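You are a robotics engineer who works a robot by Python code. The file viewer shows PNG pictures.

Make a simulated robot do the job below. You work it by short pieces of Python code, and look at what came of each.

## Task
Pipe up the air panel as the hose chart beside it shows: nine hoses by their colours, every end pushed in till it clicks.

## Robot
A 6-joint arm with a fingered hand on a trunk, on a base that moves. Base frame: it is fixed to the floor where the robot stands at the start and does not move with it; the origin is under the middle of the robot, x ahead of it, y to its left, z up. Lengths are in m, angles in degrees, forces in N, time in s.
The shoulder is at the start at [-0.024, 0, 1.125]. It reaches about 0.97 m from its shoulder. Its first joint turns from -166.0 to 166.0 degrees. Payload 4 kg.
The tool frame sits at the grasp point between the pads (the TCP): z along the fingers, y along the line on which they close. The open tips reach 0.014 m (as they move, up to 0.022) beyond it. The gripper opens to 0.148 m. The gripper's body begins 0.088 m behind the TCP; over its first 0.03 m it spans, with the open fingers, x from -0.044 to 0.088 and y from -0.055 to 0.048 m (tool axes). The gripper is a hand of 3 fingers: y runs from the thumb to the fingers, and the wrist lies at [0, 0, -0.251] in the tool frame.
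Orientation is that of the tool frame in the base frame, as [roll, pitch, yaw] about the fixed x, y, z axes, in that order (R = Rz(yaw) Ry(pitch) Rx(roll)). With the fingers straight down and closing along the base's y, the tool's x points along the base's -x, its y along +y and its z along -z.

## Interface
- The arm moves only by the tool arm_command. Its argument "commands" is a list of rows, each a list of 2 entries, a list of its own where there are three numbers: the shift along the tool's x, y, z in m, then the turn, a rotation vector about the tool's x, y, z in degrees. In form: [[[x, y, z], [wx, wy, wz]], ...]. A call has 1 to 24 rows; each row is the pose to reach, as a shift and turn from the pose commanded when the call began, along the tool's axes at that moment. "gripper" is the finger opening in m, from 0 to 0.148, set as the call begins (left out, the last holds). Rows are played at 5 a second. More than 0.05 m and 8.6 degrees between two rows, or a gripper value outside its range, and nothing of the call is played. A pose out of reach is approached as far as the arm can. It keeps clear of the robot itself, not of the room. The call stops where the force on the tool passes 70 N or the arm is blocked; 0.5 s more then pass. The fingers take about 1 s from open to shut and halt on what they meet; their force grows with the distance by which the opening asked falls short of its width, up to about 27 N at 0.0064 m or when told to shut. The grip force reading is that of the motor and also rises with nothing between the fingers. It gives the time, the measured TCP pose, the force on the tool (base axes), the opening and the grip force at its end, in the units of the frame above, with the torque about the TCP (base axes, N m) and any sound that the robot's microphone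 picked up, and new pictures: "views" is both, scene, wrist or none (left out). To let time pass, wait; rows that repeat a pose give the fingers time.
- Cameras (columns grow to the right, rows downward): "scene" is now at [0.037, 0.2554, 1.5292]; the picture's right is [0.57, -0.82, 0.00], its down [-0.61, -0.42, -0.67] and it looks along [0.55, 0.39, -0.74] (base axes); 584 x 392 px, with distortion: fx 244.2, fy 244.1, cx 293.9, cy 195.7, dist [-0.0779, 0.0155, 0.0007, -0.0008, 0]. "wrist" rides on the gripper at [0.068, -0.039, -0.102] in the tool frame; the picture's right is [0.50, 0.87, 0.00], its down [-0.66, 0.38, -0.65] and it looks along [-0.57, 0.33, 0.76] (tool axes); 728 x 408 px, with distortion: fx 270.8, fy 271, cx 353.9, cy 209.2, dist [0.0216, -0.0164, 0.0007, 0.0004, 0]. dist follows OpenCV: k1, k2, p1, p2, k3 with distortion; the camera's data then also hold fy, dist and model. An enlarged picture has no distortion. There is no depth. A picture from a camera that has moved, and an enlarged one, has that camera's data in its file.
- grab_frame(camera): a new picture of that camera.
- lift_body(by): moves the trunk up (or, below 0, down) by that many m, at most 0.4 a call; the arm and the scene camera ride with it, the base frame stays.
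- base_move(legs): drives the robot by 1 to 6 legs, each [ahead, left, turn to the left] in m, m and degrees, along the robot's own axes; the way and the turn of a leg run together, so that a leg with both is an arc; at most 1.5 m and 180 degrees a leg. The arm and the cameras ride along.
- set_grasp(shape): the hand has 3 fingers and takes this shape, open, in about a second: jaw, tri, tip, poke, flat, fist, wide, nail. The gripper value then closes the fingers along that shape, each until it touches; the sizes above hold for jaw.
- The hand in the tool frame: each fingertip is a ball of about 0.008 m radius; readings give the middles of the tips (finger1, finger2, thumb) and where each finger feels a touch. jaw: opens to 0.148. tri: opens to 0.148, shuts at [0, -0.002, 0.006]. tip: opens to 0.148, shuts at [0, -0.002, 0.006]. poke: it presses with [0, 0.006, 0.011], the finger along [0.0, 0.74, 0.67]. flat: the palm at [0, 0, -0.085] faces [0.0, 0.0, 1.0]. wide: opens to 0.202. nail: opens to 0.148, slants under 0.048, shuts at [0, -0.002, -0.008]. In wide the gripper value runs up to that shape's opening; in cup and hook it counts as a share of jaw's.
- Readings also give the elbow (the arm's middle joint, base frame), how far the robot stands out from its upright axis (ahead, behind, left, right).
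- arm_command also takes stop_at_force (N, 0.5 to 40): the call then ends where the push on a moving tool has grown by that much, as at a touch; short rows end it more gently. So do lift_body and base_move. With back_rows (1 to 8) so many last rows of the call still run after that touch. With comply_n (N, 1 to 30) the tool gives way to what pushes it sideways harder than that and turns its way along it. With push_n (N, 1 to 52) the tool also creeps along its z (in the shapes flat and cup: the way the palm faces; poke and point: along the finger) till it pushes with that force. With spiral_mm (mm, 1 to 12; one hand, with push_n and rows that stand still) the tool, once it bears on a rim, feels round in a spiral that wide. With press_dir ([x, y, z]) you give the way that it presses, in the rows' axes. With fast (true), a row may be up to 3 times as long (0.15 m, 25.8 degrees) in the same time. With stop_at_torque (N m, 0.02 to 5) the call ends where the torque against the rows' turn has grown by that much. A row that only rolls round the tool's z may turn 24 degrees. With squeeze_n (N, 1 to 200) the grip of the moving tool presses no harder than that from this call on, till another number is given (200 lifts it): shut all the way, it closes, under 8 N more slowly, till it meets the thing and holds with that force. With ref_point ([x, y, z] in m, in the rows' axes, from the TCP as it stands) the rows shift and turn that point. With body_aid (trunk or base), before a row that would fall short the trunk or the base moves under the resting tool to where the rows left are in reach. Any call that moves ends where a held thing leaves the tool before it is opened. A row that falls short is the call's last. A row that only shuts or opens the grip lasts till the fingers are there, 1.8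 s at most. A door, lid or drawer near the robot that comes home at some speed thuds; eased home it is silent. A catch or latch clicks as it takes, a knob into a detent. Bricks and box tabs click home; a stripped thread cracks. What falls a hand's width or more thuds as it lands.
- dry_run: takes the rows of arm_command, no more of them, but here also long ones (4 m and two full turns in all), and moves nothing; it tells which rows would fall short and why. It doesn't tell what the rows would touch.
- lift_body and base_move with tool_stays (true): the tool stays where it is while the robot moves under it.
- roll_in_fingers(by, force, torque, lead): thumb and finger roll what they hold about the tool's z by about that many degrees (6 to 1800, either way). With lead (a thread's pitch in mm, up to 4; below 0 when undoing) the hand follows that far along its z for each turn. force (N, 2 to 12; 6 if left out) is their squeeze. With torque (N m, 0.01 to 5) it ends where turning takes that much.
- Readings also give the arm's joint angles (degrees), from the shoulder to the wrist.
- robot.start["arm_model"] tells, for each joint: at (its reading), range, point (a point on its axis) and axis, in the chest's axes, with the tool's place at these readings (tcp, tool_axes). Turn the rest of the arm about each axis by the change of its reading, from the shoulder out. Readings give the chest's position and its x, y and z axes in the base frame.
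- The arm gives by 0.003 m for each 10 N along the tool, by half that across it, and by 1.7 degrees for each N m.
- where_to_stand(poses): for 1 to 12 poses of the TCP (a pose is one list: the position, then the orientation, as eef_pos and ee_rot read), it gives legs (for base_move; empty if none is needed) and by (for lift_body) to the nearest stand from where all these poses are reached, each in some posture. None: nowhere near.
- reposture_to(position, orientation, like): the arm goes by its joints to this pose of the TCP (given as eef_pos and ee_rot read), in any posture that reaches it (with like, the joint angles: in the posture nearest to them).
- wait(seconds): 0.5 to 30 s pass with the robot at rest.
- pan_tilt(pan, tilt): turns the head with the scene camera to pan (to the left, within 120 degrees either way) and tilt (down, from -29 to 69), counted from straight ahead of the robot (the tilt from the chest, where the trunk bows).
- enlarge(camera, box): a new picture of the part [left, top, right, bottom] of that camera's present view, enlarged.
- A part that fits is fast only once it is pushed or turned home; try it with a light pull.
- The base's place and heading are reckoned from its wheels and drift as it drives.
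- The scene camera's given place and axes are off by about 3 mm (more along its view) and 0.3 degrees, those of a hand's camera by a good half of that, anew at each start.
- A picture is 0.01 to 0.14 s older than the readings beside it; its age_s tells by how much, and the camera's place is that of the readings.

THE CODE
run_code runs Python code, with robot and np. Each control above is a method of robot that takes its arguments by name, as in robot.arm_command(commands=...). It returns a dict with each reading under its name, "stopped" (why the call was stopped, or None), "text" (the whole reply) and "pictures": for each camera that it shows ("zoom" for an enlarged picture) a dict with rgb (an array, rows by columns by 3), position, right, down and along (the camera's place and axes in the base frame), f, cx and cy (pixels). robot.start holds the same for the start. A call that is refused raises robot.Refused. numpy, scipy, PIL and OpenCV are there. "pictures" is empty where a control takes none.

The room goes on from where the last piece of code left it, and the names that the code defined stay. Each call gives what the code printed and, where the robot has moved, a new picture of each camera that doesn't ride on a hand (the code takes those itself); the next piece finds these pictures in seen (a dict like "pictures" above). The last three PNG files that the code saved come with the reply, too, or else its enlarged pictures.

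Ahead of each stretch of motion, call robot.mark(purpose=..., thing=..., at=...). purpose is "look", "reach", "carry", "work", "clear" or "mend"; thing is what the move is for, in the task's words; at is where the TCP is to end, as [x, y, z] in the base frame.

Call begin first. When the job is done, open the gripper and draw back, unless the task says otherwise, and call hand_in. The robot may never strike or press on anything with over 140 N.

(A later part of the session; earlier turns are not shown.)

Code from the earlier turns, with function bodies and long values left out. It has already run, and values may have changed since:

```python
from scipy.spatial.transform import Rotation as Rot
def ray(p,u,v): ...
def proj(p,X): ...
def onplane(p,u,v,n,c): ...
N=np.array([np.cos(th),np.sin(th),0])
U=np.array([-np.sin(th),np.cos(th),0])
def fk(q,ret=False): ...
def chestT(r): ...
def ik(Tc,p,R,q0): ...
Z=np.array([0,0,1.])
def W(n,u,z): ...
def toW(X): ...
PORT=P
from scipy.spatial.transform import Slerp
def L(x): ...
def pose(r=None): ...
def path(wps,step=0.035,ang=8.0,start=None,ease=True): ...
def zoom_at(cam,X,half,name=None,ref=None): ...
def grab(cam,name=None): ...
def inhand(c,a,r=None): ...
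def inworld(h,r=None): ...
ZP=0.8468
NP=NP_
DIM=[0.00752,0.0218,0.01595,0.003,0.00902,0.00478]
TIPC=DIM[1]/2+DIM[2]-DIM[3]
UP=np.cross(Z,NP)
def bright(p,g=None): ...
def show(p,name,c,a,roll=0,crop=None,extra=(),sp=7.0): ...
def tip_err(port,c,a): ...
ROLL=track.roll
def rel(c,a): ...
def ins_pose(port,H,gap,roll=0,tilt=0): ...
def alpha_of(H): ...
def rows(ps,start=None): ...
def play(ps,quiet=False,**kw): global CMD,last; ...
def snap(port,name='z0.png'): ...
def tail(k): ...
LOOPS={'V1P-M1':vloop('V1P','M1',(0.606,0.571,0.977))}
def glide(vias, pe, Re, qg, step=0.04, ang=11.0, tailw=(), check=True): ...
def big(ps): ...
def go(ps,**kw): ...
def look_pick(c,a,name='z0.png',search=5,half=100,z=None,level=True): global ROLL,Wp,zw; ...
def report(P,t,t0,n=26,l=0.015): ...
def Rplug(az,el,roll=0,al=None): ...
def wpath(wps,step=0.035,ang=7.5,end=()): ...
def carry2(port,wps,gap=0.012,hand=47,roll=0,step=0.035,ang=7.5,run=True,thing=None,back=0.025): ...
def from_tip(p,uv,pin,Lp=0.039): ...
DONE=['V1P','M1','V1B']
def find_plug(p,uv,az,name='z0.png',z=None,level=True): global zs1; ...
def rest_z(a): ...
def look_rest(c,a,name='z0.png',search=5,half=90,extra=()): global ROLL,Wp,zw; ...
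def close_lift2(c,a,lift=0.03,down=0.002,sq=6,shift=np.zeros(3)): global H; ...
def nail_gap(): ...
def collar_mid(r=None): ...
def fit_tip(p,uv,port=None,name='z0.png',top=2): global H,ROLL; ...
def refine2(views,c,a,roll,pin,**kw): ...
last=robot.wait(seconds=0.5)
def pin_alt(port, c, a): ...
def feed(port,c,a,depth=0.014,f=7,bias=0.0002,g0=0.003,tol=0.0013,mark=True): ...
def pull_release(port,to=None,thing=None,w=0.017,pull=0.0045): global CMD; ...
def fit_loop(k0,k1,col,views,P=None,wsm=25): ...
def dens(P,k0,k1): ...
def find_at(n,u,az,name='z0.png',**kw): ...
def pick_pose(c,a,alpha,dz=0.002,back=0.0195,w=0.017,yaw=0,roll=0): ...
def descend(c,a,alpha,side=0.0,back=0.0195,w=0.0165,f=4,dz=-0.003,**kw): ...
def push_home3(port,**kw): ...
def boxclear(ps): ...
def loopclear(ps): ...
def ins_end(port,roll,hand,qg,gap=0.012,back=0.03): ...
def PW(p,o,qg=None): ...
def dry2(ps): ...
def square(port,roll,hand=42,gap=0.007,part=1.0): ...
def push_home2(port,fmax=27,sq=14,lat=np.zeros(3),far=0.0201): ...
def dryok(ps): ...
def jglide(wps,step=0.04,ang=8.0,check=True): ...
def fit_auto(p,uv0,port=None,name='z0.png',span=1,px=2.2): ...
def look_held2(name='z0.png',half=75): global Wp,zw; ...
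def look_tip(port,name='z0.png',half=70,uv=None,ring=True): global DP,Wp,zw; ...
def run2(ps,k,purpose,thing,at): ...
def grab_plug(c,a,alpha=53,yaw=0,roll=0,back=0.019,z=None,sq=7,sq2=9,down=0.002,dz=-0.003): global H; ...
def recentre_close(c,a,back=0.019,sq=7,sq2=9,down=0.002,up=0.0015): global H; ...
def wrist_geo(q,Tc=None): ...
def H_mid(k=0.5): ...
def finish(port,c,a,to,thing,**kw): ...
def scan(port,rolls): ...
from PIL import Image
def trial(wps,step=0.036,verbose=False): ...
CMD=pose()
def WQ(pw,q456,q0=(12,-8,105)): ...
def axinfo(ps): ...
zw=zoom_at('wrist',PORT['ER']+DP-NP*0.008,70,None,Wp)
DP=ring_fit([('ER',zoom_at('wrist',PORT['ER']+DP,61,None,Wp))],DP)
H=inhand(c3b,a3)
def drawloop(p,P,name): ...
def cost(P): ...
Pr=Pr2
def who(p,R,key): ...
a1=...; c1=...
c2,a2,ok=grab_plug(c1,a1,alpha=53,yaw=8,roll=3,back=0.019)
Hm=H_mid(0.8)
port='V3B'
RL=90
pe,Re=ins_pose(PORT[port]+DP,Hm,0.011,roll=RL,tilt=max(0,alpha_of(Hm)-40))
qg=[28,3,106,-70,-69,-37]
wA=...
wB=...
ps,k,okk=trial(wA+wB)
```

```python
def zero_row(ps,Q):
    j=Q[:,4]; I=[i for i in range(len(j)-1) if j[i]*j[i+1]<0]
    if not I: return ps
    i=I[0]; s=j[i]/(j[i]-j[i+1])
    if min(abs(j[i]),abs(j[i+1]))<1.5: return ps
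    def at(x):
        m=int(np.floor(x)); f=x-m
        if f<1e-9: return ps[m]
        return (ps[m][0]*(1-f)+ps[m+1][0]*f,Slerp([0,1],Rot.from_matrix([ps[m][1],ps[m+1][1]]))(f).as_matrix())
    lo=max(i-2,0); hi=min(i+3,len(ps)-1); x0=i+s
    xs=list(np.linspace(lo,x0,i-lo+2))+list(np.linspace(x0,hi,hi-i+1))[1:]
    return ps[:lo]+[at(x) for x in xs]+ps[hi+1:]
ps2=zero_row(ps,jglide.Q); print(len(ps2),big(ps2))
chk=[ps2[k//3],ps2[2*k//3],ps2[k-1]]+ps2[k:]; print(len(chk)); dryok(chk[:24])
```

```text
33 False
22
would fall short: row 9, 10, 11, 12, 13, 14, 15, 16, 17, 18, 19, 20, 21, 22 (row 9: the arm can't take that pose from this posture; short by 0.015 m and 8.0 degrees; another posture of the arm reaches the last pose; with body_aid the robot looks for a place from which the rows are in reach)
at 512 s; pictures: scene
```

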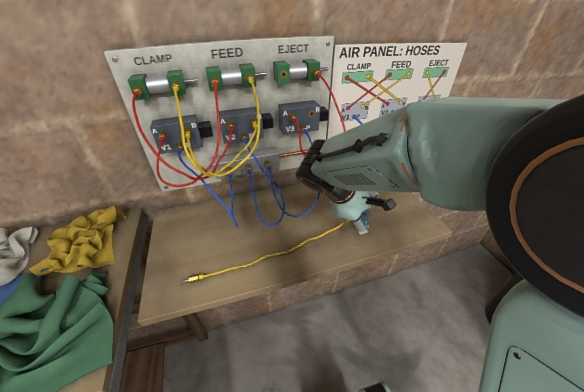

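```python
def bend(ps,Q,dl):
    Tc=chestT(last); j=Q[:,4]; i=int(np.argmin(np.abs(j))); q=Q[i]
    R0=(Tc@fk(q))[:3,:3]; q1=q.copy(); q1[4]+=1; a5=Rot.from_matrix((Tc@fk(q1))[:3,:3]@R0.T).as_rotvec(); a5/=np.linalg.norm(a5)
    ax=np.cross(R0[:,2],a5); ax/=np.linalg.norm(ax)
    return [(p,Rot.from_rotvec(ax*np.radians(dl)*(np.cos(np.pi/2*jj/36)**2 if abs(jj)<36 else 0)).as_matrix()@R) for (p,R),jj in zip(ps,j)]
def window(ps,Q,k=0,dls=np.arange(-3,3.01,0.5)):
    o=[]
    for dl in dls:
        pb=bend(ps,Q,dl); chk=([pb[k//3],pb[2*k//3],pb[k-1]] if k else [])+pb[k:]
        o.append(robot.dry_run(commands=rows(chk[:24]))['text'].startswith('every'))
    print(' '.join(f"{d:+.1f}{'Y' if y else '-'}" for d,y in zip(dls,o))); return [d for d,y in zip(dls,o) if y]
Q=jglide.Q.copy(); good=window(ps,Q,k)
```

```text
-3.0- -2.5- -2.0- -1.5- -1.0- -0.5Y +0.0- +0.5- +1.0- +1.5- +2.0- +2.5- +3.0-
at 512 s; pictures: scene
```

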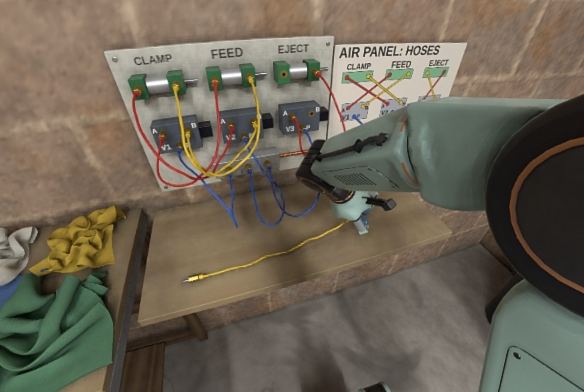

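```python
dls=np.arange(-2,1.51,0.25)
out={}
for name,wb,st in [('a',WQ((0.738,0.16,1.135),(-64,-22,-88)),0.036),('b',WQ((0.738,0.155,1.135),(-64,-22,-88)),0.038),('c',WQ((0.738,0.16,1.135),(-56,-24,-96)),0.036),('d',WQ((0.738,0.16,1.135),(-72,-24,-82)),0.036),('e',WQ((0.738,0.17,1.125),(-66,-35,-78)),0.036),('f',WQ((0.738,0.17,1.125),(-66,-35,-78)),0.04)]:
    wB=[PW((0.735,0.11,1.215),(-38,22)),wb,(pe-UP*0.05+Z*0.001-NP*0.003,Re,qg),(pe-UP*0.018,Re,qg),(pe,Re,qg)]
    ps=jglide(wA+wB,step=st,check=False); Q=jglide.Q.copy(); k=int(np.argmax([p[2] for p,R in ps]))+1; i=int(np.argmin(np.abs(Q[:,4])))
    print(name,len(ps),k,Q[i-2:i+3,4].round(1),Q[i-2:i+3,3].round()); out[name]=(ps,Q,k,window(ps,Q,k,dls))
```

```text
a 32 14 [ 29.4  16.4   4.4  -6.5 -16.3] [-53. -55. -58. -61. -63.]
-2.0- -1.8- -1.5- -1.2- -1.0- -0.8Y -0.5Y -0.2Y +0.0- +0.2- +0.5- +0.8- +1.0- +1.2- +1.5-
b 32 13 [ 25.   12.3   0.9  -9.5 -18.8] [-54. -56. -59. -61. -63.]
-2.0- -1.8- -1.5- -1.2- -1.0- -0.8Y -0.5Y -0.2Y +0.0Y +0.2- +0.5- +0.8- +1.0- +1.2- +1.5-
c 33 14 [ 21.4   9.2  -2.2 -12.6 -22.1] [-53. -54. -54. -55. -56.]
-2.0- -1.8- -1.5- -1.2- -1.0- -0.8Y -0.5Y -0.2Y +0.0Y +0.2- +0.5- +0.8- +1.0- +1.2- +1.5-
d 32 13 [ 28.9  15.5   2.8  -8.5 -18.3] [-53. -57. -63. -68. -71.]
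-2.0- -1.8- -1.5- -1.2- -1.0- -0.8Y -0.5Y -0.2Y +0.0- +0.2- +0.5- +0.8- +1.0- +1.2- +1.5-
e 32 14 [ 29.4  16.4   4.6  -6.2 -16. ] [-53. -55. -57. -60. -62.]
-2.0- -1.8- -1.5- -1.2- -1.0- -0.8Y -0.5Y -0.2Y +0.0- +0.2- +0.5- +0.8- +1.0- +1.2- +1.5-
f 31 12 [ 28.1  15.4   3.8  -6.7 -16.3] [-53. -55. -57. -60. -62.]
-2.0- -1.8- -1.5- -1.2- -1.0Y -0.8Y -0.5Y -0.2Y +0.0- +0.2- +0.5- +0.8- +1.0- +1.2- +1.5-
at 512 s; pictures: scene
```

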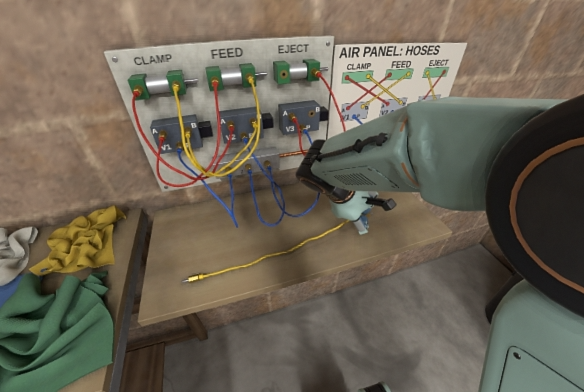

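```python
ps,Q,k,_=out['c']; pb=bend(ps,Q,-0.4); print(big(pb),boxclear(pb),{a_:b_ for a_,b_ in loopclear(pb).items() if b_<0.03})
ok=run2(pb,k,'carry','yellow hose end to port B of valve V3',pe); print(ok)
if ok:
    c3,a3=look_tip('V3B'); c3b=pin_alt('V3B',c3,a3)
else: Wp=grab('wrist','w.png')
```

```text
False 0.036 {'V3P-M3': 0.011, 'ER-V3A': -0.002}
every row is in reach
t 515.9 tcp [0.735  0.0646 1.2744] F [ 0.1  0.3 -0.6] w 0.0078 grip 8.7 q [   9.   -3.   75.  -67.   46. -109.] 
    off cmd mm [ 0.  -2.1  1.5] deg [ 0.1  0.  -0. ]
t 520.2 tcp [0.7516 0.2752 1.0905] F [0.9 0.6 0.1] w 0.0071 grip 8.8 q [ 28.   6. 106. -69. -77. -39.] 
    off cmd mm [ 0.3 -1.4  1.2] deg [ 0.1 -0.  -0.1]
[[0.0102, 0.0048, -0.0093], [-0.01, 0.0035, -0.0085], [-0.0004, -0.0091, -0.0093]] [[0.0032, 0.0055, -0.0037], [-0.0041, 0.0041, -0.003], [0.0011, -0.0046, -0.0022]] 0.007465922581972037
True
panel offset mm [-1.2 -1.3  0.9] [('V3B', 72)] rms 0.01
plug [0.7639 0.278  1.0923] az 8.9 el 5.0 roll 32.0 n 58 med 0.36 score 37.0 pin along -18.4 off 0.3 tip gap 0.0099 left 0.0053 up 0.0029
tips C,A,B (along,side,up) mm [[-16.1, -0.3, 13.4], [-23.3, -10.7, 1.3], [-21.7, 9.5, 2.1]] alpha 30.5
touch [[-12.3, -1.8, 5.9], [-18.7, -3.8, -2.1], [-17.3, 3.5, -1.2]]
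by touch: scale 1.0 tip gap 0.0099 left 0.0053 up 0.0029
at 521 s; pictures: scene, w.png, z0.png
```

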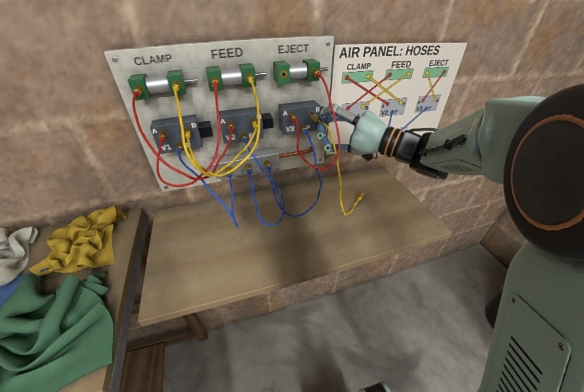

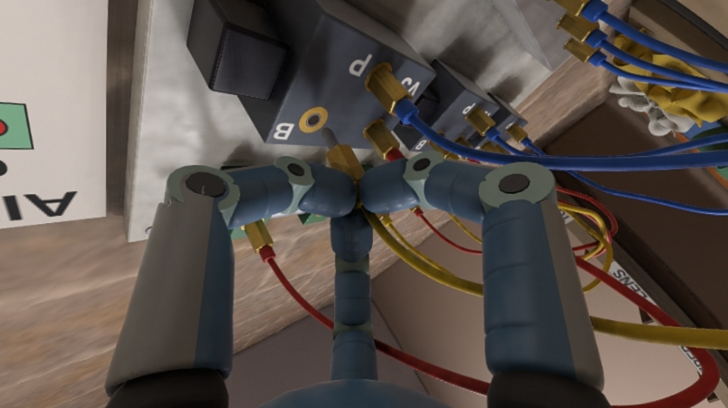

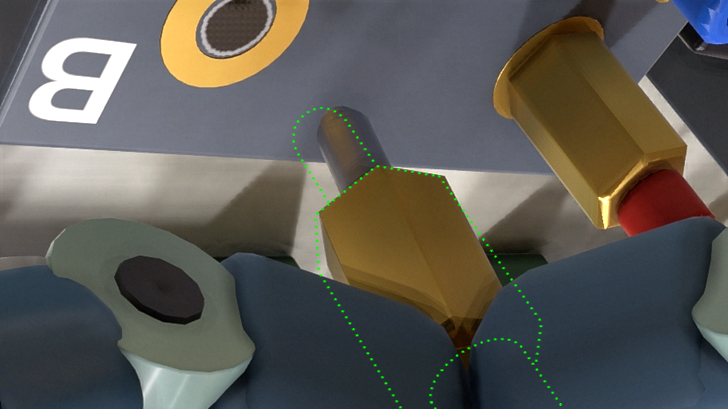

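```python
c3,a3=fit_tip(zw,(343,132),'V3B','z0.png',top=3); c3b=pin_alt('V3B',c3,a3); print(alpha_of(H),H)
Sp=grab('scene'); zs=zoom_at('scene',PORT['V3B']-NP*0.03,25,None,Sp); show(zs,'z1.png',c3,a3,ROLL); print(proj(zs,PORT['V3B']+DP))
zl=robot.enlarge(camera='scene',box=[255,90,435,240])['pictures']['zoom']; Image.fromarray(zl['rgb']).save('z2.png')
```

```text
plug [0.7669 0.2809 1.0947] az 18.7 el 4.5 roll 38.0 n 98 med 0.38 score 69.0 pin along -22.0 off 2.9 tip gap 0.008 left 0.0122 up 0.0052
plug [0.7667 0.2808 1.0946] az 18.0 el 3.8 roll 37.0 n 98 med 0.44 score 68.0 pin along -21.8 off 3.0 tip gap 0.008 left 0.0118 up 0.0049
plug [0.7654 0.2793 1.0938] az 15.4 el 2.1 roll 37.0 n 99 med 0.32 score 64.0 pin along -20.0 off 2.9 tip gap 0.009 left 0.0093 up 0.0033
tips C,A,B (along,side,up) mm [[-22.1, -2.5, 12.2], [-27.1, -13.0, -0.8], [-25.7, 7.2, 0.2]] alpha 20.6
touch [[-17.1, -4.0, 5.5], [-22.0, -6.0, -3.4], [-20.8, 1.2, -2.3]]
by touch: scale 0.99 tip gap 0.0088 left 0.0111 up 0.0045
20.648731502116593 (array([-0.0031, -0.0054,  0.0157]), array([-0.0106, -0.3525,  0.9358]))
[246.8079 142.5604]
at 521 s; pictures: z0.png, z1.png, z2.png
```

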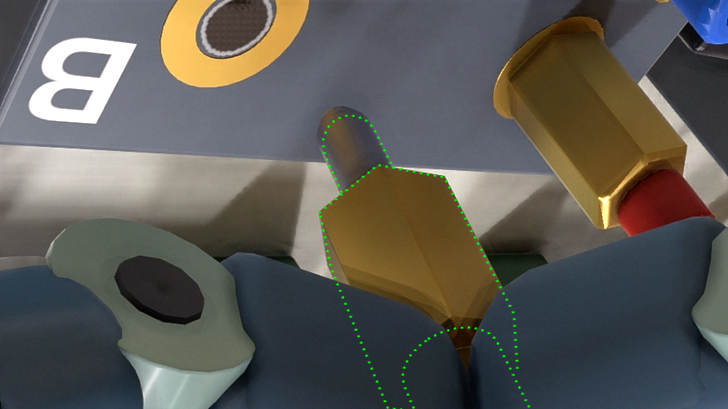

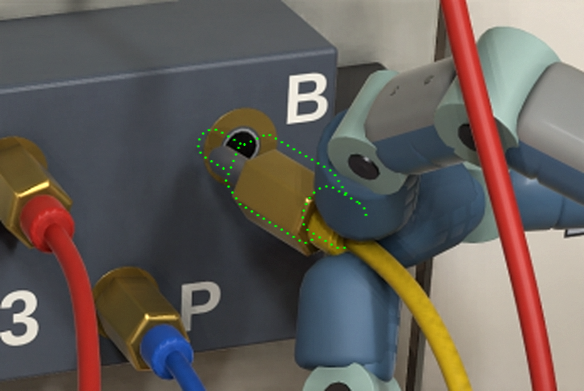

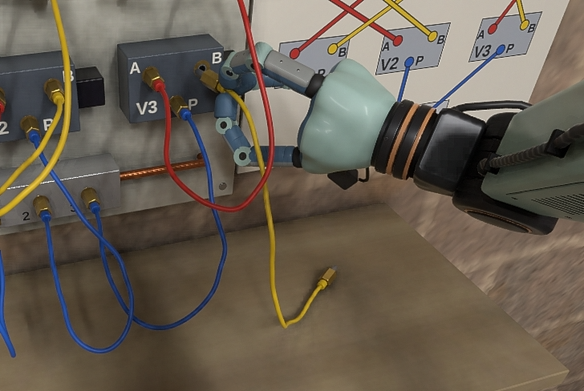

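```python
zs=zoom_at('scene',PORT['V3B']-NP*0.025,16,None,Sp)
im=Image.fromarray(bright(zs)); im=im.resize((im.width*2,im.height*2),Image.LANCZOS); im.save('z1.png'); print(proj(zs,PORT['V3B']+DP)*2, zs['rgb'].shape)
```

```text
[494.6145 276.6841] (391, 584, 3)
at 521 s; pictures: z1.png
```

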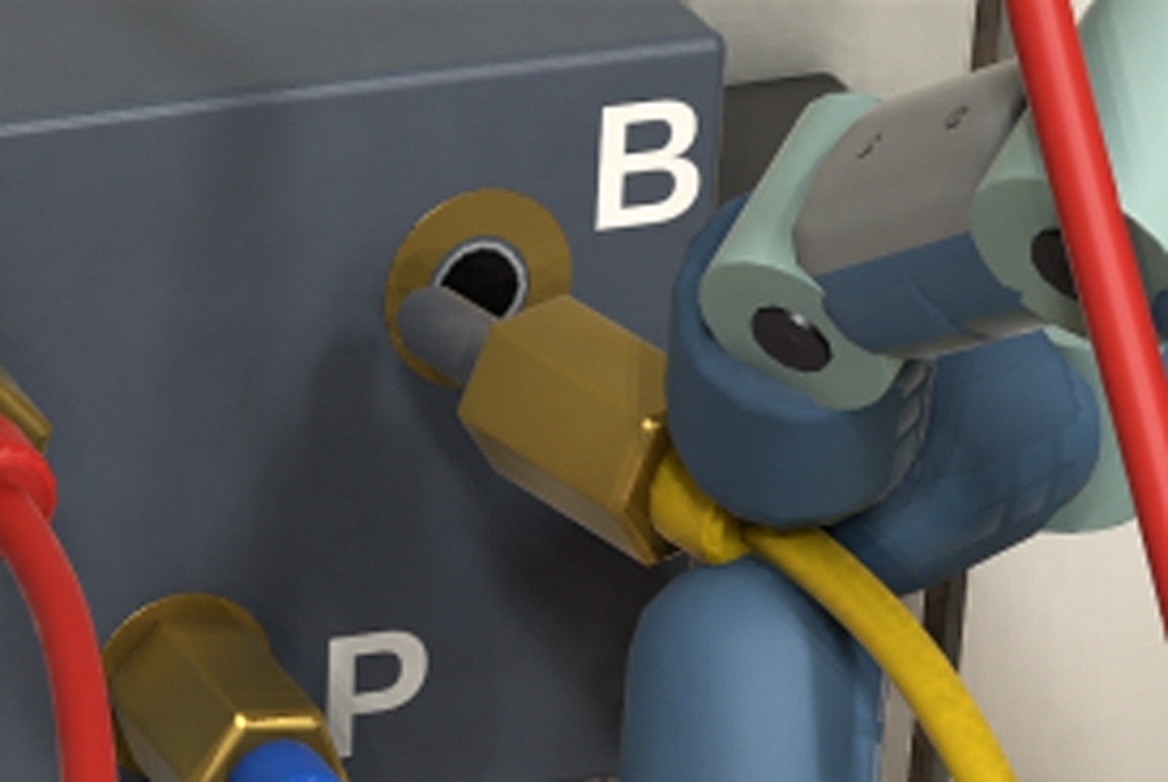

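```python
def reg(p,X,uv):
    q=dict(p); Y=onplane(p,uv[0],uv[1],p['along'],X@np.array(p['along'])); q['position']=np.array(p['position'])+(X-Y); return q
def tri2(p1,u1,p2,u2):
    A=np.zeros((3,3)); b=np.zeros(3); rs=[ray(p1,*u1),ray(p2,*u2)]
    for o,d in rs: d=d/np.linalg.norm(d); M=np.eye(3)-np.outer(d,d); A+=M; b+=M@o
    X=np.linalg.solve(A,b); return X,[float(np.linalg.norm(np.cross(X-o,d/np.linalg.norm(d)))*1e3) for o,d in rs]
zr=reg(zs,PORT['V3B']+DP,(480/2,283/2))
B,e=tri2(zw,(343,132),zr,(433/2,322/2)); print((toW(B-PORT['V3B']-DP)*1e3).round(1),e)
pin=collar_mid(); d=B-pin; print('tip to pin',np.linalg.norm(d)-TIPC); a3=d/np.linalg.norm(d); c3=B-a3*TIPC
res=[refine2([zw,zr],c3,a3,r0,pin,al0=-0.019,sig=0.0012,rngs=(0.8,0.6,0.5)) for r0 in (0,0.3,0.6,0.85)]; res.sort(key=lambda r:-r[0])
for s,cc,aa,ro,n,md,al,off in res: print(toW(cc),np.degrees(np.arctan2(aa@U,aa@N)).round(1),np.degrees(np.arcsin(aa[2])).round(1),np.degrees(ro).round(),s.round(),al.round(4),off.round(4),end=' '); tip_err('V3B',cc,aa)
s,c3,a3,ROLL=res[0][:4]; show(zw,'z0.png',c3,a3,ROLL); show(zr,'z1.png',c3,a3,ROLL); rel(c3,a3)
```

```text
[-12.1   8.8   2.5] [0.2422509305286545, 0.24225093052882335]
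tip to pin 0.019745861049314656
[0.765  0.2793 1.0929] 14.1 2.2 41.0 69.0 -0.0197 0.0019 tip gap 0.0092 left 0.0088 up 0.0024
[0.7648 0.2797 1.0927] 13.7 3.8 47.0 55.0 -0.0196 0.0009 tip gap 0.0094 left 0.009 up 0.0029
[0.7649 0.2796 1.0926] 13.8 4.2 -12.0 55.0 -0.0197 0.0008 tip gap 0.0093 left 0.009 up 0.0029
[0.7647 0.2797 1.0927] 13.4 3.8 22.0 50.0 -0.0195 0.0009 tip gap 0.0095 left 0.0089 up 0.0029
tips C,A,B (along,side,up) mm [[-18.7, -1.5, 12.9], [-24.2, -12.4, 0.4], [-23.6, 7.8, 1.0]] alpha 25.2
touch [[-14.1, -2.9, 5.8], [-19.7, -5.3, -2.7], [-18.7, 2.0, -1.8]]
at 521 s; pictures: z0.png, z1.png
```

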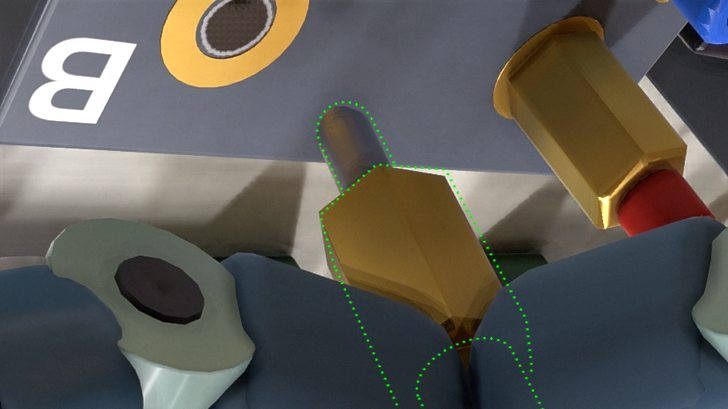

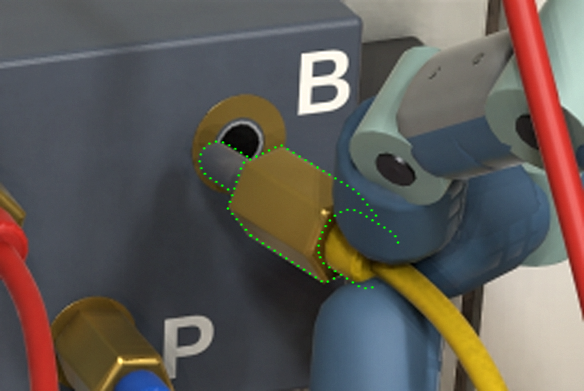

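```python
H=inhand(c3,a3)
pe,Re=ins_pose(PORT['V3B']+DP,H,0.005,roll=90,tilt=-5); p_,R_=CMD; pm,Rm_=pose(); pe=pe+(p_-pm)*0.6
aa=Re@H[1]; print(np.degrees(np.arctan2(aa@U,aa@N)),np.degrees(np.arcsin(aa[2])),toW(pe-p_),np.degrees(Rot.from_matrix(Re@R_.T).magnitude()))
ps=path([(pe,Re)],step=0.004,ang=2.6,start=CMD); print(len(ps),boxclear([(pe+NP*0.024,Re)]),who(pe,Re,'ER-V3A'),who(pe+NP*0.024,Re,'V3P-M3'))
if abs(np.degrees(np.arctan2(aa@U,aa@N))-5)<3:
    robot.mark(purpose='work',thing='yellow hose end into port B of valve V3',at=L(pe+NP*0.022)); play(ps+[ps[-1]])
    print(last['fingertips'],last.get('touch'))
    c3,a3=look_tip('V3B'); c3b=pin_alt('V3B',c3,a3)
    Sp=grab('scene'); zs=zoom_at('scene',PORT['V3B']-NP*0.025,16,None,Sp); zr=dict(zs); zr['position']=np.array(zs['position'])+(reg(zs,PORT['V3B']+DP,(240,141.5))['position']-zs['position'])
    im=Image.fromarray(bright(zs)); im.resize((im.width*2,im.height*2),Image.LANCZOS).save('z1.png')
```

```text
4.555995120337077 -8.069028012612149e-16 [ 0.003  -0.0031 -0.0006] 9.94647598374136
5 0.016 (np.float64(-0.005), 42, [0.68, 0.258, 1.126], [0.675, 0.263, 1.132]) (np.float64(0.009), 4, [0.755, 0.282, 1.054], [0.756, 0.303, 1.055])
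t 522.4 tcp [0.7545 0.2721 1.0887] F [ 0.4 -1.3  0.1] w 0.0037 grip 9.2 q [ 26.   2. 112. -62. -66. -41.] 
    off cmd mm [ 0.2 -1.4 -0.1] deg [ 0.3  0.2 -0.2]
[[0.0094, 0.0043, -0.0065], [-0.0098, 0.0024, -0.0091], [0.0001, -0.0067, -0.01]] [[0.005, 0.0041, 0.0002], [-0.0025, 0.0038, -0.0017], [0.0012, -0.0019, -0.0042]]
panel offset mm [-1.4 -1.3 -0.4] [('V3B', 67)] rms 0.04
plug [0.7692 0.274  1.0893] az 2.8 el 4.9 roll 59.0 n 39 med 0.69 score 20.0 pin along -17.8 off 0.8 tip gap 0.0041 left -0.0011 up 0.0013
tips C,A,B (along,side,up) mm [[-20.8, 0.7, 11.7], [-23.1, -8.2, 0.1], [-23.5, 11.0, 3.3]] alpha 26.8
touch [[-17.8, -0.4, 4.8], [-16.8, -4.1, -2.6], [-17.9, 3.4, -1.4]]
by touch: scale 1.0 tip gap 0.0041 left -0.0011 up 0.0013
at 522 s; pictures: scene, w.png, z0.png, z1.png
```

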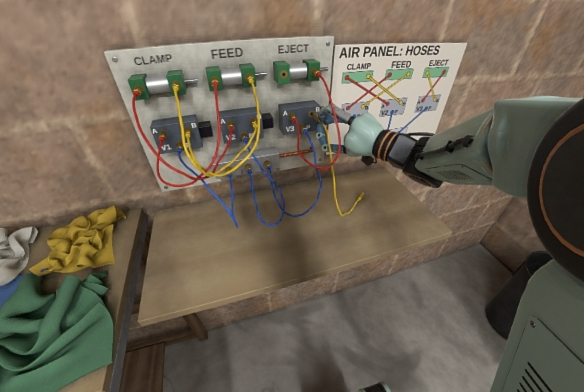

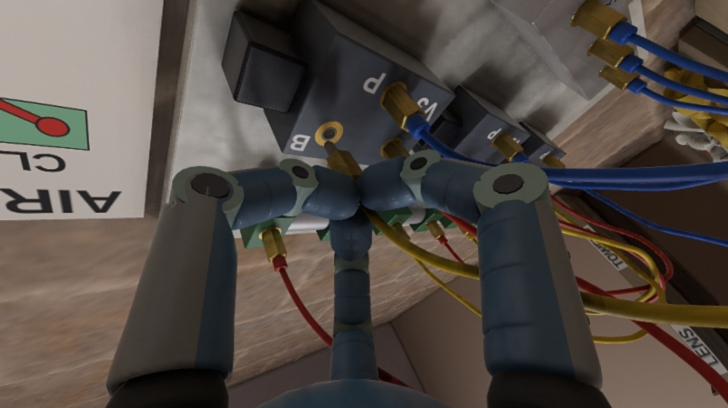

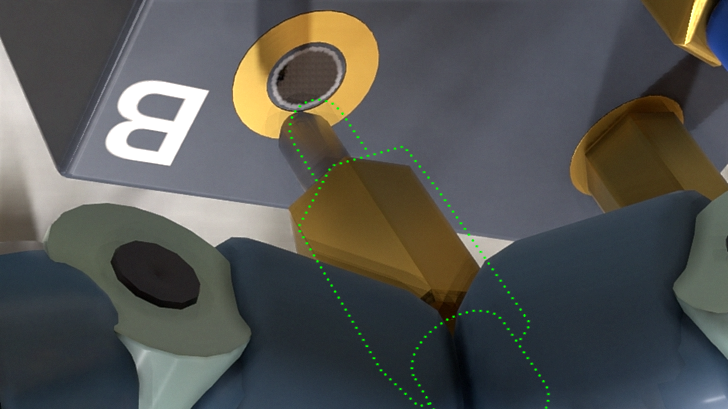

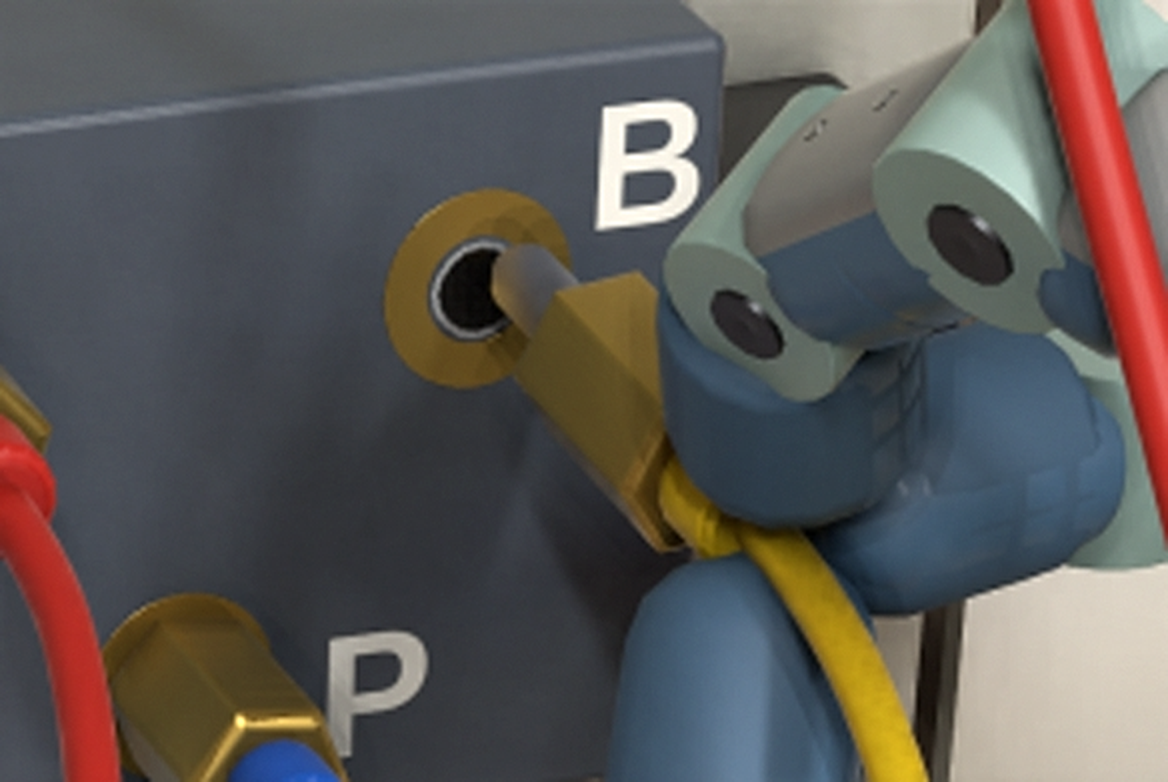

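```python
zr=reg(zs,PORT['V3B']+DP,(479/2,288/2))
B,e=tri2(zw,(305,137),zr,(527/2,280/2)); print((toW(B-PORT['V3B']-DP)*1e3).round(1),e)
pin=collar_mid(); d=B-pin; print('tip to pin',np.linalg.norm(d)-TIPC); a3=d/np.linalg.norm(d); c3=B-a3*TIPC
res=[refine2([zw,zr],c3,a3,r0,pin,al0=-0.018,sig=0.0012,rngs=(0.8,0.6,0.5)) for r0 in (0,0.3,0.6,0.85)]; res.sort(key=lambda r:-r[0])
for s,cc,aa,ro,n,md,al,off in res: print(toW(cc),np.degrees(np.arctan2(aa@U,aa@N)).round(1),np.degrees(np.arcsin(aa[2])).round(1),np.degrees(ro).round(),s.round(),al.round(4),off.round(4),end=' '); tip_err('V3B',cc,aa)
s,c3,a3,ROLL=res[0][:4]; show(zw,'z0.png',c3,a3,ROLL); show(zr,'z1.png',c3,a3,ROLL); rel(c3,a3)
```

```text
[-6.7 -1.6  2.9] [0.007603405545690838, 0.007603405545504177]
tip to pin 0.01842679636586417
[0.7697 0.273  1.0907] 4.9 6.1 36.0 105.0 -0.0182 0.0028 tip gap 0.0038 left -0.0013 up 0.0032
[0.7697 0.274  1.0905] 2.5 6.2 -7.0 53.0 -0.0184 0.0013 tip gap 0.0037 left -0.0013 up 0.0031
[0.7699 0.2742 1.0901] 1.7 8.5 17.0 35.0 -0.0185 0.0002 tip gap 0.0036 left -0.0014 up 0.0036
[0.77   0.2744 1.09  ] 2.2 8.8 44.0 32.0 -0.0187 0.0003 tip gap 0.0035 left -0.001 up 0.0036
tips C,A,B (along,side,up) mm [[-21.6, -0.3, 9.9], [-23.7, -9.1, -1.8], [-23.8, 10.0, 1.5]] alpha 25.0
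touch [[-18.4, -1.4, 3.1], [-17.2, -5.1, -4.3], [-18.3, 2.4, -3.1]]
at 522 s; pictures: z0.png, z1.png
```

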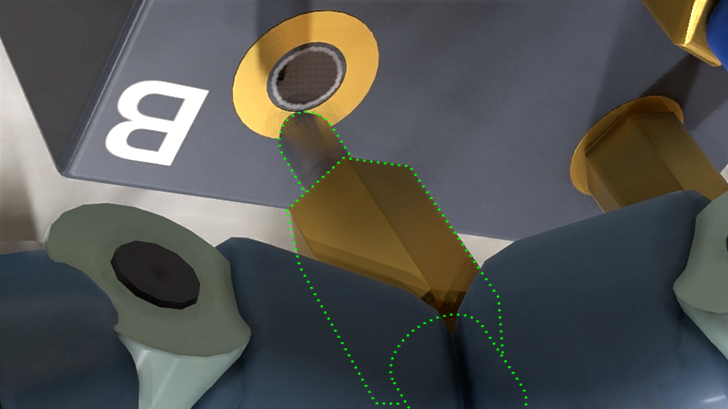

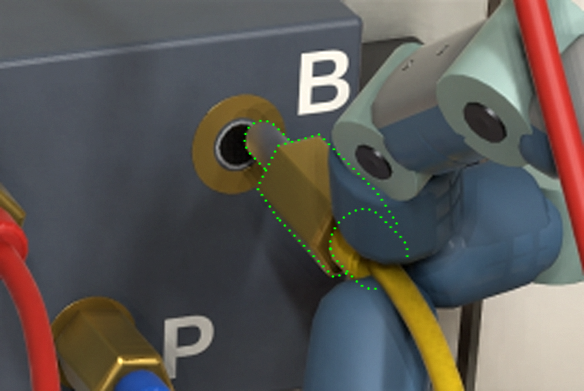

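```python
H=inhand(c3,a3); e=c3+a3*TIPC-(PORT['V3B']+DP); lat=e-NP*(e@NP); p_,R_=CMD
play([(p_-lat*s+NP*0.0018*t,R_) for s,t in ((0.55,0.2),(0.92,0.6),(0.92,1.0))])
def two_view(port,uvp=(479/2,288/2),al0=-0.018):
    global zw,zr,zs,H,ROLL,Wp,DP
    c,a=inworld(H); Wp=grab('wrist'); zw=zoom_at('wrist',c+a*0.012,70,None,Wp); zs=zoom_at('scene',PORT[port]-NP*0.025,16,None,grab('scene')); zr=reg(zs,PORT[port]+DP,uvp); pin=collar_mid()
    res=[refine2([zw,zr],c,a,r0,pin,al0=al0,sig=0.0015,rngs=(1.2,0.8,0.6,0.5)) for r0 in (ROLL,ROLL-0.25,ROLL+0.25)]; res.sort(key=lambda r:-r[0])
    s,c,a,ROLL=res[0][:4]; print(np.degrees(np.arctan2(a@U,a@N)).round(1),np.degrees(np.arcsin(a[2])).round(1),s.round(),end=' '); tip_err(port,c,a); show(zw,'z0.png',c,a,ROLL); show(zr,'z1.png',c,a,ROLL); rel(c,a); return c,a
c3,a3=two_view('V3B')
```

```text
t 523.2 tcp [0.7559 0.2749 1.0851] F [-0.4 -0.3  0.2] w 0.0037 grip 9.0 q [ 25.   2. 113. -62. -66. -42.] 
    off cmd mm [-0.2  0.2 -0.7] deg [ 0.3  0.2 -0.3]
4.4 6.2 111.0 tip gap 0.0019 left 0.0006 up -0.0006
tips C,A,B (along,side,up) mm [[-22.0, -0.0, 9.4], [-24.2, -8.9, -2.3], [-24.2, 10.3, 1.0]] alpha 25.4
touch [[-18.8, -1.4, 2.4], [-17.7, -5.3, -3.5], [-19.0, 3.3, -3.8]]
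at 523 s; pictures: scene, z0.png, z1.png
```

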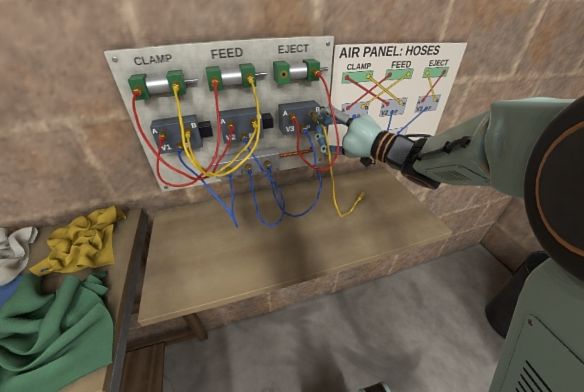

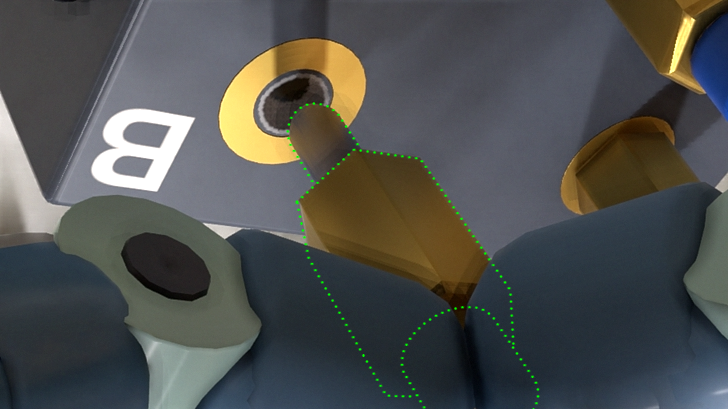

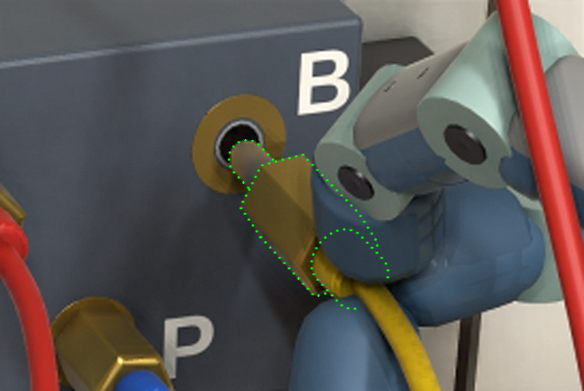

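```python
H=inhand(c3,a3); e=c3+a3*TIPC-(PORT['V3B']+DP); gap=-(e@NP)-DIM[3]; lat=e-NP*(e@NP)-Z*0.0002; an=a3-NP*(a3@NP); p_,R_=CMD
tot=gap+0.014; n=int(np.ceil(tot/0.0025))
play([(p_-lat*0.7+NP*d+an*min(max(d-gap-0.003,0)*3.5,0.036),R_) for d in np.linspace(0.001,tot,n)],stop_at_force=7)
c,a=inworld(H); tip_err('V3B',c,a); print(last['fingertips'],last.get('touch')); print(toW(collar_mid()-PORT['V3B']-DP))
snap('V3B','z0.png'); zs=zoom_at('scene',PORT['V3B']-NP*0.025,16,None,grab('scene')); Image.fromarray(bright(zs)).save('z1.png')
```

```text
t 525.5 tcp [0.7685 0.2769 1.0892] F [-2.6 -0.1 -0.7] w 0.0036 grip 8.7 q [ 24.   3. 110. -62. -65. -41.] | stopped in row 7: the force on the tool changed by as much a
    off cmd mm [-0.1  0.5 -0.1] deg [ 0.3  0.2 -0.1]
tip gap -0.0107 left 0.0029 up 0.0035
[[0.0103, 0.0048, -0.0079], [-0.0102, 0.0035, -0.0076], [0.0002, -0.0067, -0.0107]] [[0.0049, 0.0038, -0.0013], [-0.0039, 0.004, -0.0016], [0.0007, -0.0017, -0.0044]]
[-0.0351  0.002  -0.0015]
at 526 s; pictures: scene, z0.png, z1.png
```

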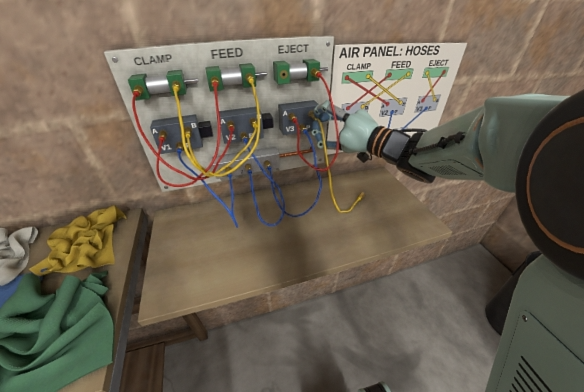

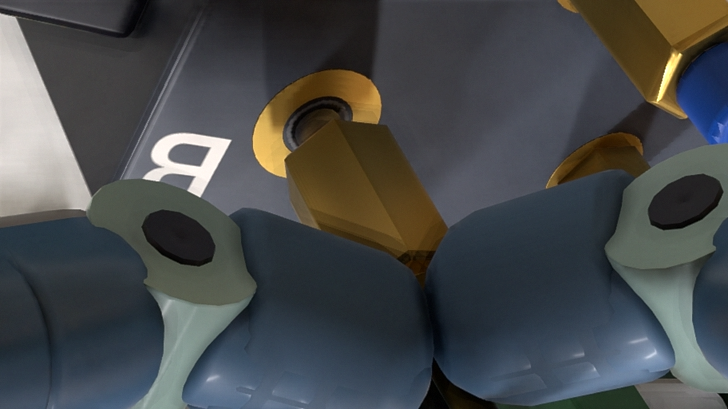

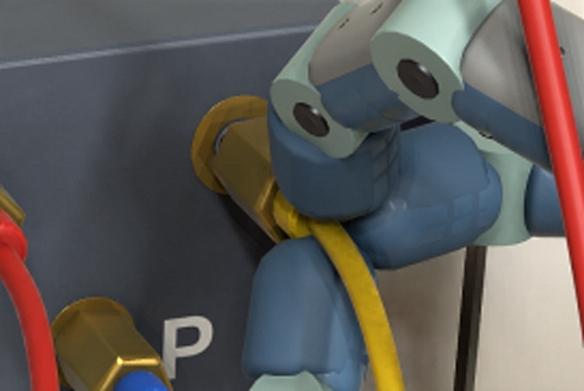

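```python
if push_home3('V3B',far=0.026):
    pull_release('V3B',to=W(0.748,0.205,1.10),thing='yellow hose end in V3 B')
print(DONE)
```

```text
collar off axis mm [ 0.   1.7 -1.5]
t 527.9 tcp [0.7803 0.2743 1.0894] F [-9.9  0.2 -2.6] w 0.0037 grip 13.8 q [ 24.   5. 108. -62. -65. -40.] | stopped in row 9: the force on the tool changed by as much a
   !! heard: snap
    off cmd mm [-0.  -1.  -0.8] deg [0.2 0.  0.3]
touch vs port [[-0.0255, 0.0024, -0.0056], [-0.0235, 0.0011, 0.003], [-0.0241, -0.0034, -0.0006]] [[0.0105, 0.0068, -0.0078], [-0.011, 0.004, -0.0082], [-0.0002, -0.0039, -0.0119]]
t 528.8 tcp [0.7774 0.2755 1.0905] F [ 5.7  0.8 -0.6] w 0.0019 grip 13.7 q [ 24.   4. 108. -62. -65. -41.] 
    off cmd mm [6.1 0.1 0.3] deg [0.2 0.1 0.1]
pull N 5.7 touch [[-0.0268, 0.0026, -0.0047], [-0.025, 0.0017, 0.0043], [-0.0269, -0.0029, 0.0012]]
t 530.4 tcp [0.7503 0.2042 1.0997] F [-0.4  0.3  0.3] w 0.0211 grip 0.1 q [ 35.   6. 106. -68. -73. -35.] 
    off cmd mm [ 2.3 -0.8 -0.3] deg [0.2 0.2 0.2]
['V1P', 'M1', 'V1B', 'FR', 'V1A', 'FL', 'M2', 'V2P', 'V2A', 'CL', 'V2B', 'CR', 'M3', 'V3P', 'V3A', 'ER', 'V3B']
at 530 s; pictures: scene, z0.png, z1.png
```

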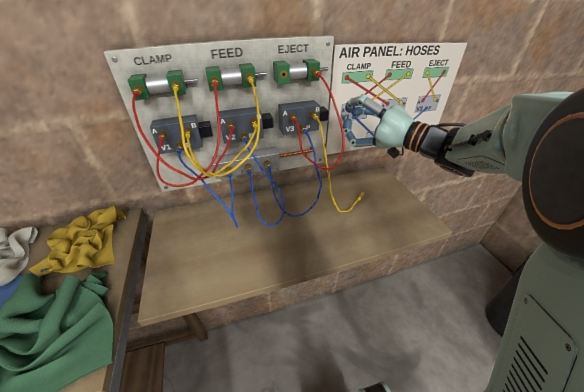

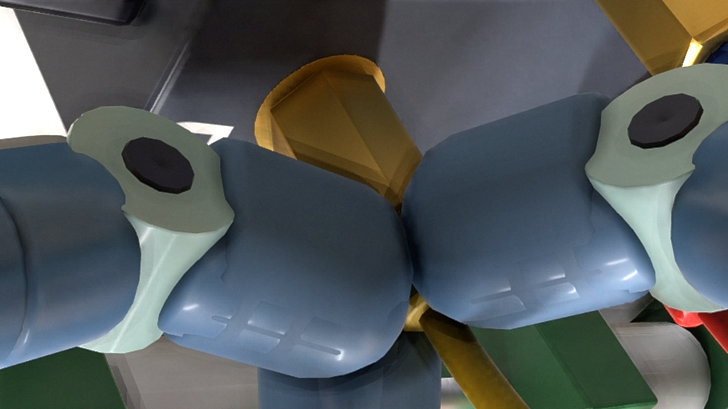

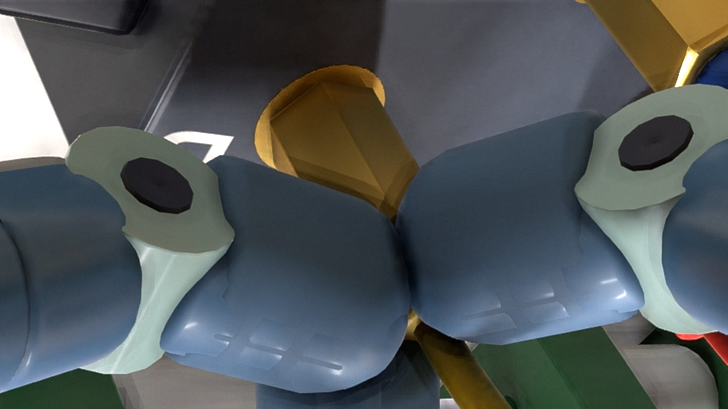

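```python
Sp=grab('scene'); Wp=grab('wrist','w.png'); Wp['cam']='w'
zl=robot.enlarge(camera='scene',box=[240,60,440,230])['pictures']['zoom']; Image.fromarray(zl['rgb']).save('z1.png')
c0=onplane(Sp,360,197,Z,ZP); print(toW(c0))
for uv in [(338,211),(345,211),(352,207)]: print(toW(onplane(Sp,uv[0],uv[1],Z,0.843)))
c,a=find_at(toW(c0)[0],toW(c0)[1],-45,'z0.png')
```

```text
[0.7258 0.141  0.8468]
[0.6951 0.2283 0.843 ]
[0.6888 0.2095 0.843 ]
[0.6975 0.1826 0.843 ]
plug [0.729  0.1352 0.8468] az -52.9 el -0.0 roll 35.0 n 131 med 0.6 score 70.0
at 530 s; pictures: w.png, z1.png, z0.png
```

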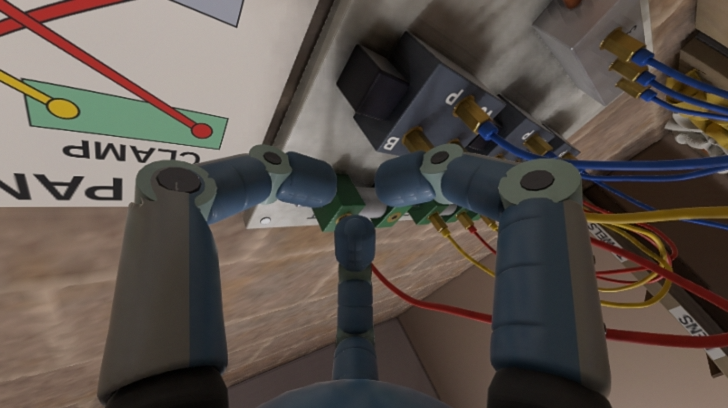

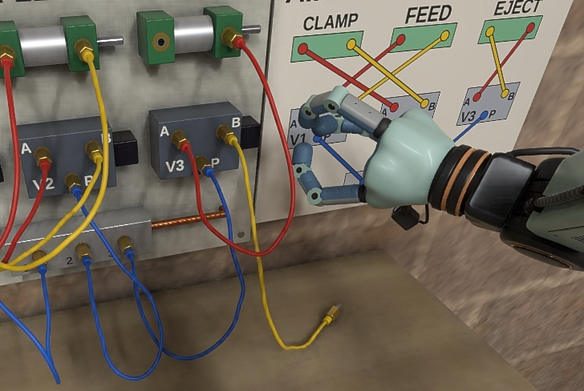

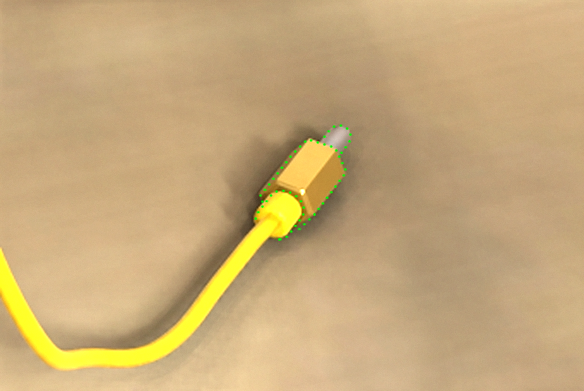

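```python
Pr=fit_loop('ER','V3A','red',[zl,Wp],P=Pr); drawloop(zl,Pr,'z1.png'); drawloop(Wp,Pr,'w.png'); print(Pr.round(3).tolist()[::2]); LOOPS['ER-V3A']=dens(Pr,'ER','V3A')
X=np.array([tail('V3B'),[0.735,0.274,1.068],[0.71,0.268,1.02],[0.70,0.262,0.96],[0.697,0.25,0.90],[0.695,0.228,0.85]])
LOOPS['yfree']=np.concatenate([np.linspace(X[i],X[i+1],6) for i in range(len(X)-1)])[:-4]
print(proj(zl,X[:,0:1]*N+X[:,1:2]*U+X[:,2:3]*Z).round())
for al,yaw,roll in [(53,0,0),(53,6,0),(53,10,0),(55,10,0),(55,14,0),(55,10,2),(57,10,0)]:
    pg,Rg,mid=pick_pose(c,a,al,yaw=yaw,roll=roll); lc=loopclear([(pg+Z*d,Rg) for d in (0,0.015,0.03)])
    print(al,yaw,roll,{k:v for k,v in lc.items() if v<0.04},ik(chestT(last),pg,Rg,np.array([5,10,100,-45,35,-100.]))[0].round())
```

```text
[[0.771, 0.275, 1.186], [0.742, 0.271, 1.178], [0.716, 0.269, 1.164], [0.697, 0.264, 1.142], [0.683, 0.257, 1.116], [0.667, 0.257, 1.091], [0.651, 0.265, 1.068], [0.638, 0.283, 1.048], [0.641, 0.31, 1.041], [0.658, 0.332, 1.052], [0.683, 0.341, 1.066], [0.712, 0.337, 1.077], [0.741, 0.331, 1.086], [0.771, 0.33, 1.089]]
[[230. 140.]
 [245. 173.]
 [256. 224.]
 [260. 274.]
 [265. 314.]
 [278. 341.]]
53 0 0 {'V3P-M3': 0.02, 'ER-V3A': -0.033, 'yfree': 0.008} [  7.  12. 101. -46.  35. -99.]
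53 6 0 {'V3P-M3': 0.031, 'ER-V3A': -0.019, 'yfree': 0.017} [   8.   11.  104.  -45.   30. -106.]
53 10 0 {'V3P-M3': 0.038, 'ER-V3A': -0.009, 'yfree': 0.02} [   9.   10.  105.  -43.   27. -111.]
55 10 0 {'ER-V3A': -0.009, 'yfree': 0.021} [  10.   10.  103.  -37.   28. -117.]
55 14 0 {'ER-V3A': 0.0, 'yfree': 0.021} [  11.   10.  104.  -34.   25. -124.]
55 10 2 {'ER-V3A': -0.002, 'yfree': 0.022} [  10.   10.  104.  -35.   26. -118.]
57 10 0 {'ER-V3A': -0.009, 'yfree': 0.023} [  10.   11.  102.  -32.   30. -122.]
at 530 s; pictures: z1.png, w.png
```

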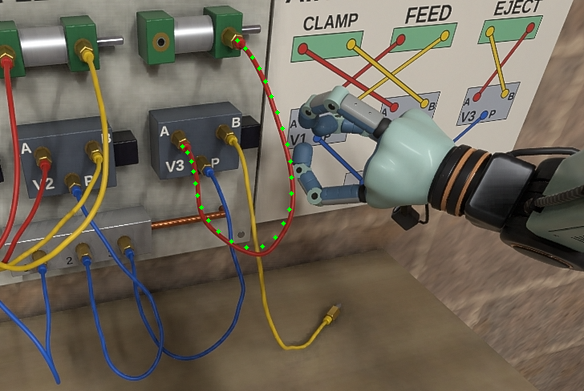

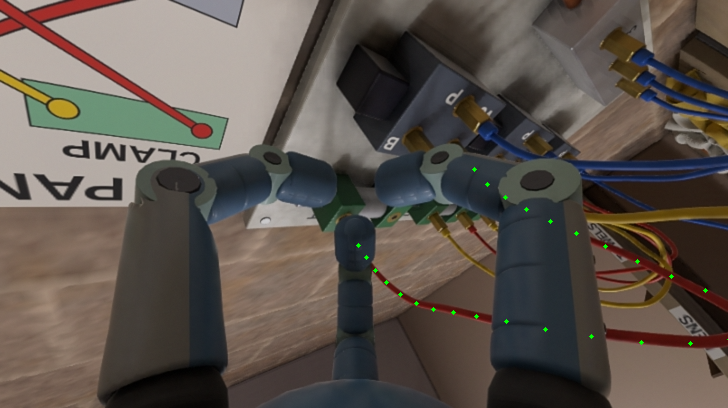

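```python
pg,Rg,mid=pick_pose(c,a,54,yaw=10)
ps=jglide([WQ((0.74,0.15,1.04),(-50,-22,-92)),(pg+Z*0.072+a*0.018,Rg,[10,8,100,-35,32,-115]),(pg+Z*0.03,Rg,None)],ang=8.3,step=0.04); Q=jglide.Q.copy()
print([toW(p).round(3).tolist() for p,R in ps]); print(Q[:,3].round()); print([float(who(p,R,'ER-V3A')[0]) for p,R in ps])
good=window(ps,Q,0,np.arange(-2,2.01,0.2))
```

```text
wp [0.74 0.15 1.04] [ 24.  -7. 117. -50. -22. -92.] 0.0
  wp [0.736 0.128 0.919] [  11.    7.   95.  -27.   36. -129.] 0.0
  wp [0.725 0.142 0.877] [  10.    8.  102.  -35.   31. -120.] 0.0
rows 16 j5 [-71.0, -66.0, -60.0, -53.0, -46.0, -39.0, -30.0, -21.0, -11.0, -1.0, 10.0, 20.0, 30.0, 36.0, 33.0, 31.0] box 0.07 {'V1P-M1': 0.242, 'V1B-FR': 0.147, 'V1A-FL': 0.214, 'V2P-M2': 0.14, 'V2A-CL': 0.214, 'V2B-CR': 0.175, 'V3P-M3': 0.047, 'ER-V3A': -0.008, 'yfree': 0.028}
[[0.75, 0.2, 1.099], [0.748, 0.192, 1.096], [0.747, 0.184, 1.091], [0.745, 0.177, 1.084], [0.744, 0.169, 1.075], [0.742, 0.162, 1.064], [0.741, 0.155, 1.052], [0.74, 0.15, 1.039], [0.739, 0.145, 1.026], [0.739, 0.14, 1.012], [0.739, 0.136, 0.996], [0.738, 0.133, 0.979], [0.738, 0.13, 0.956], [0.736, 0.128, 0.921], [0.729, 0.137, 0.89], [0.725, 0.142, 0.877]]
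[-67. -65. -63. -61. -59. -56. -53. -50. -46. -42. -38. -34. -30. -28. -32. -35.]
[0.041, 0.038, 0.035, 0.033, 0.033, 0.037, 0.042, 0.046, 0.045, 0.039, 0.03, 0.021, 0.011, 0.001, -0.008, -0.008]
-2.0- -1.8- -1.6- -1.4- -1.2- -1.0- -0.8- -0.6Y -0.4- -0.2Y -0.0Y +0.2Y +0.4- +0.6- +0.8- +1.0- +1.2- +1.4- +1.6- +1.8- +2.0-
at 530 s; pictures: scene
```

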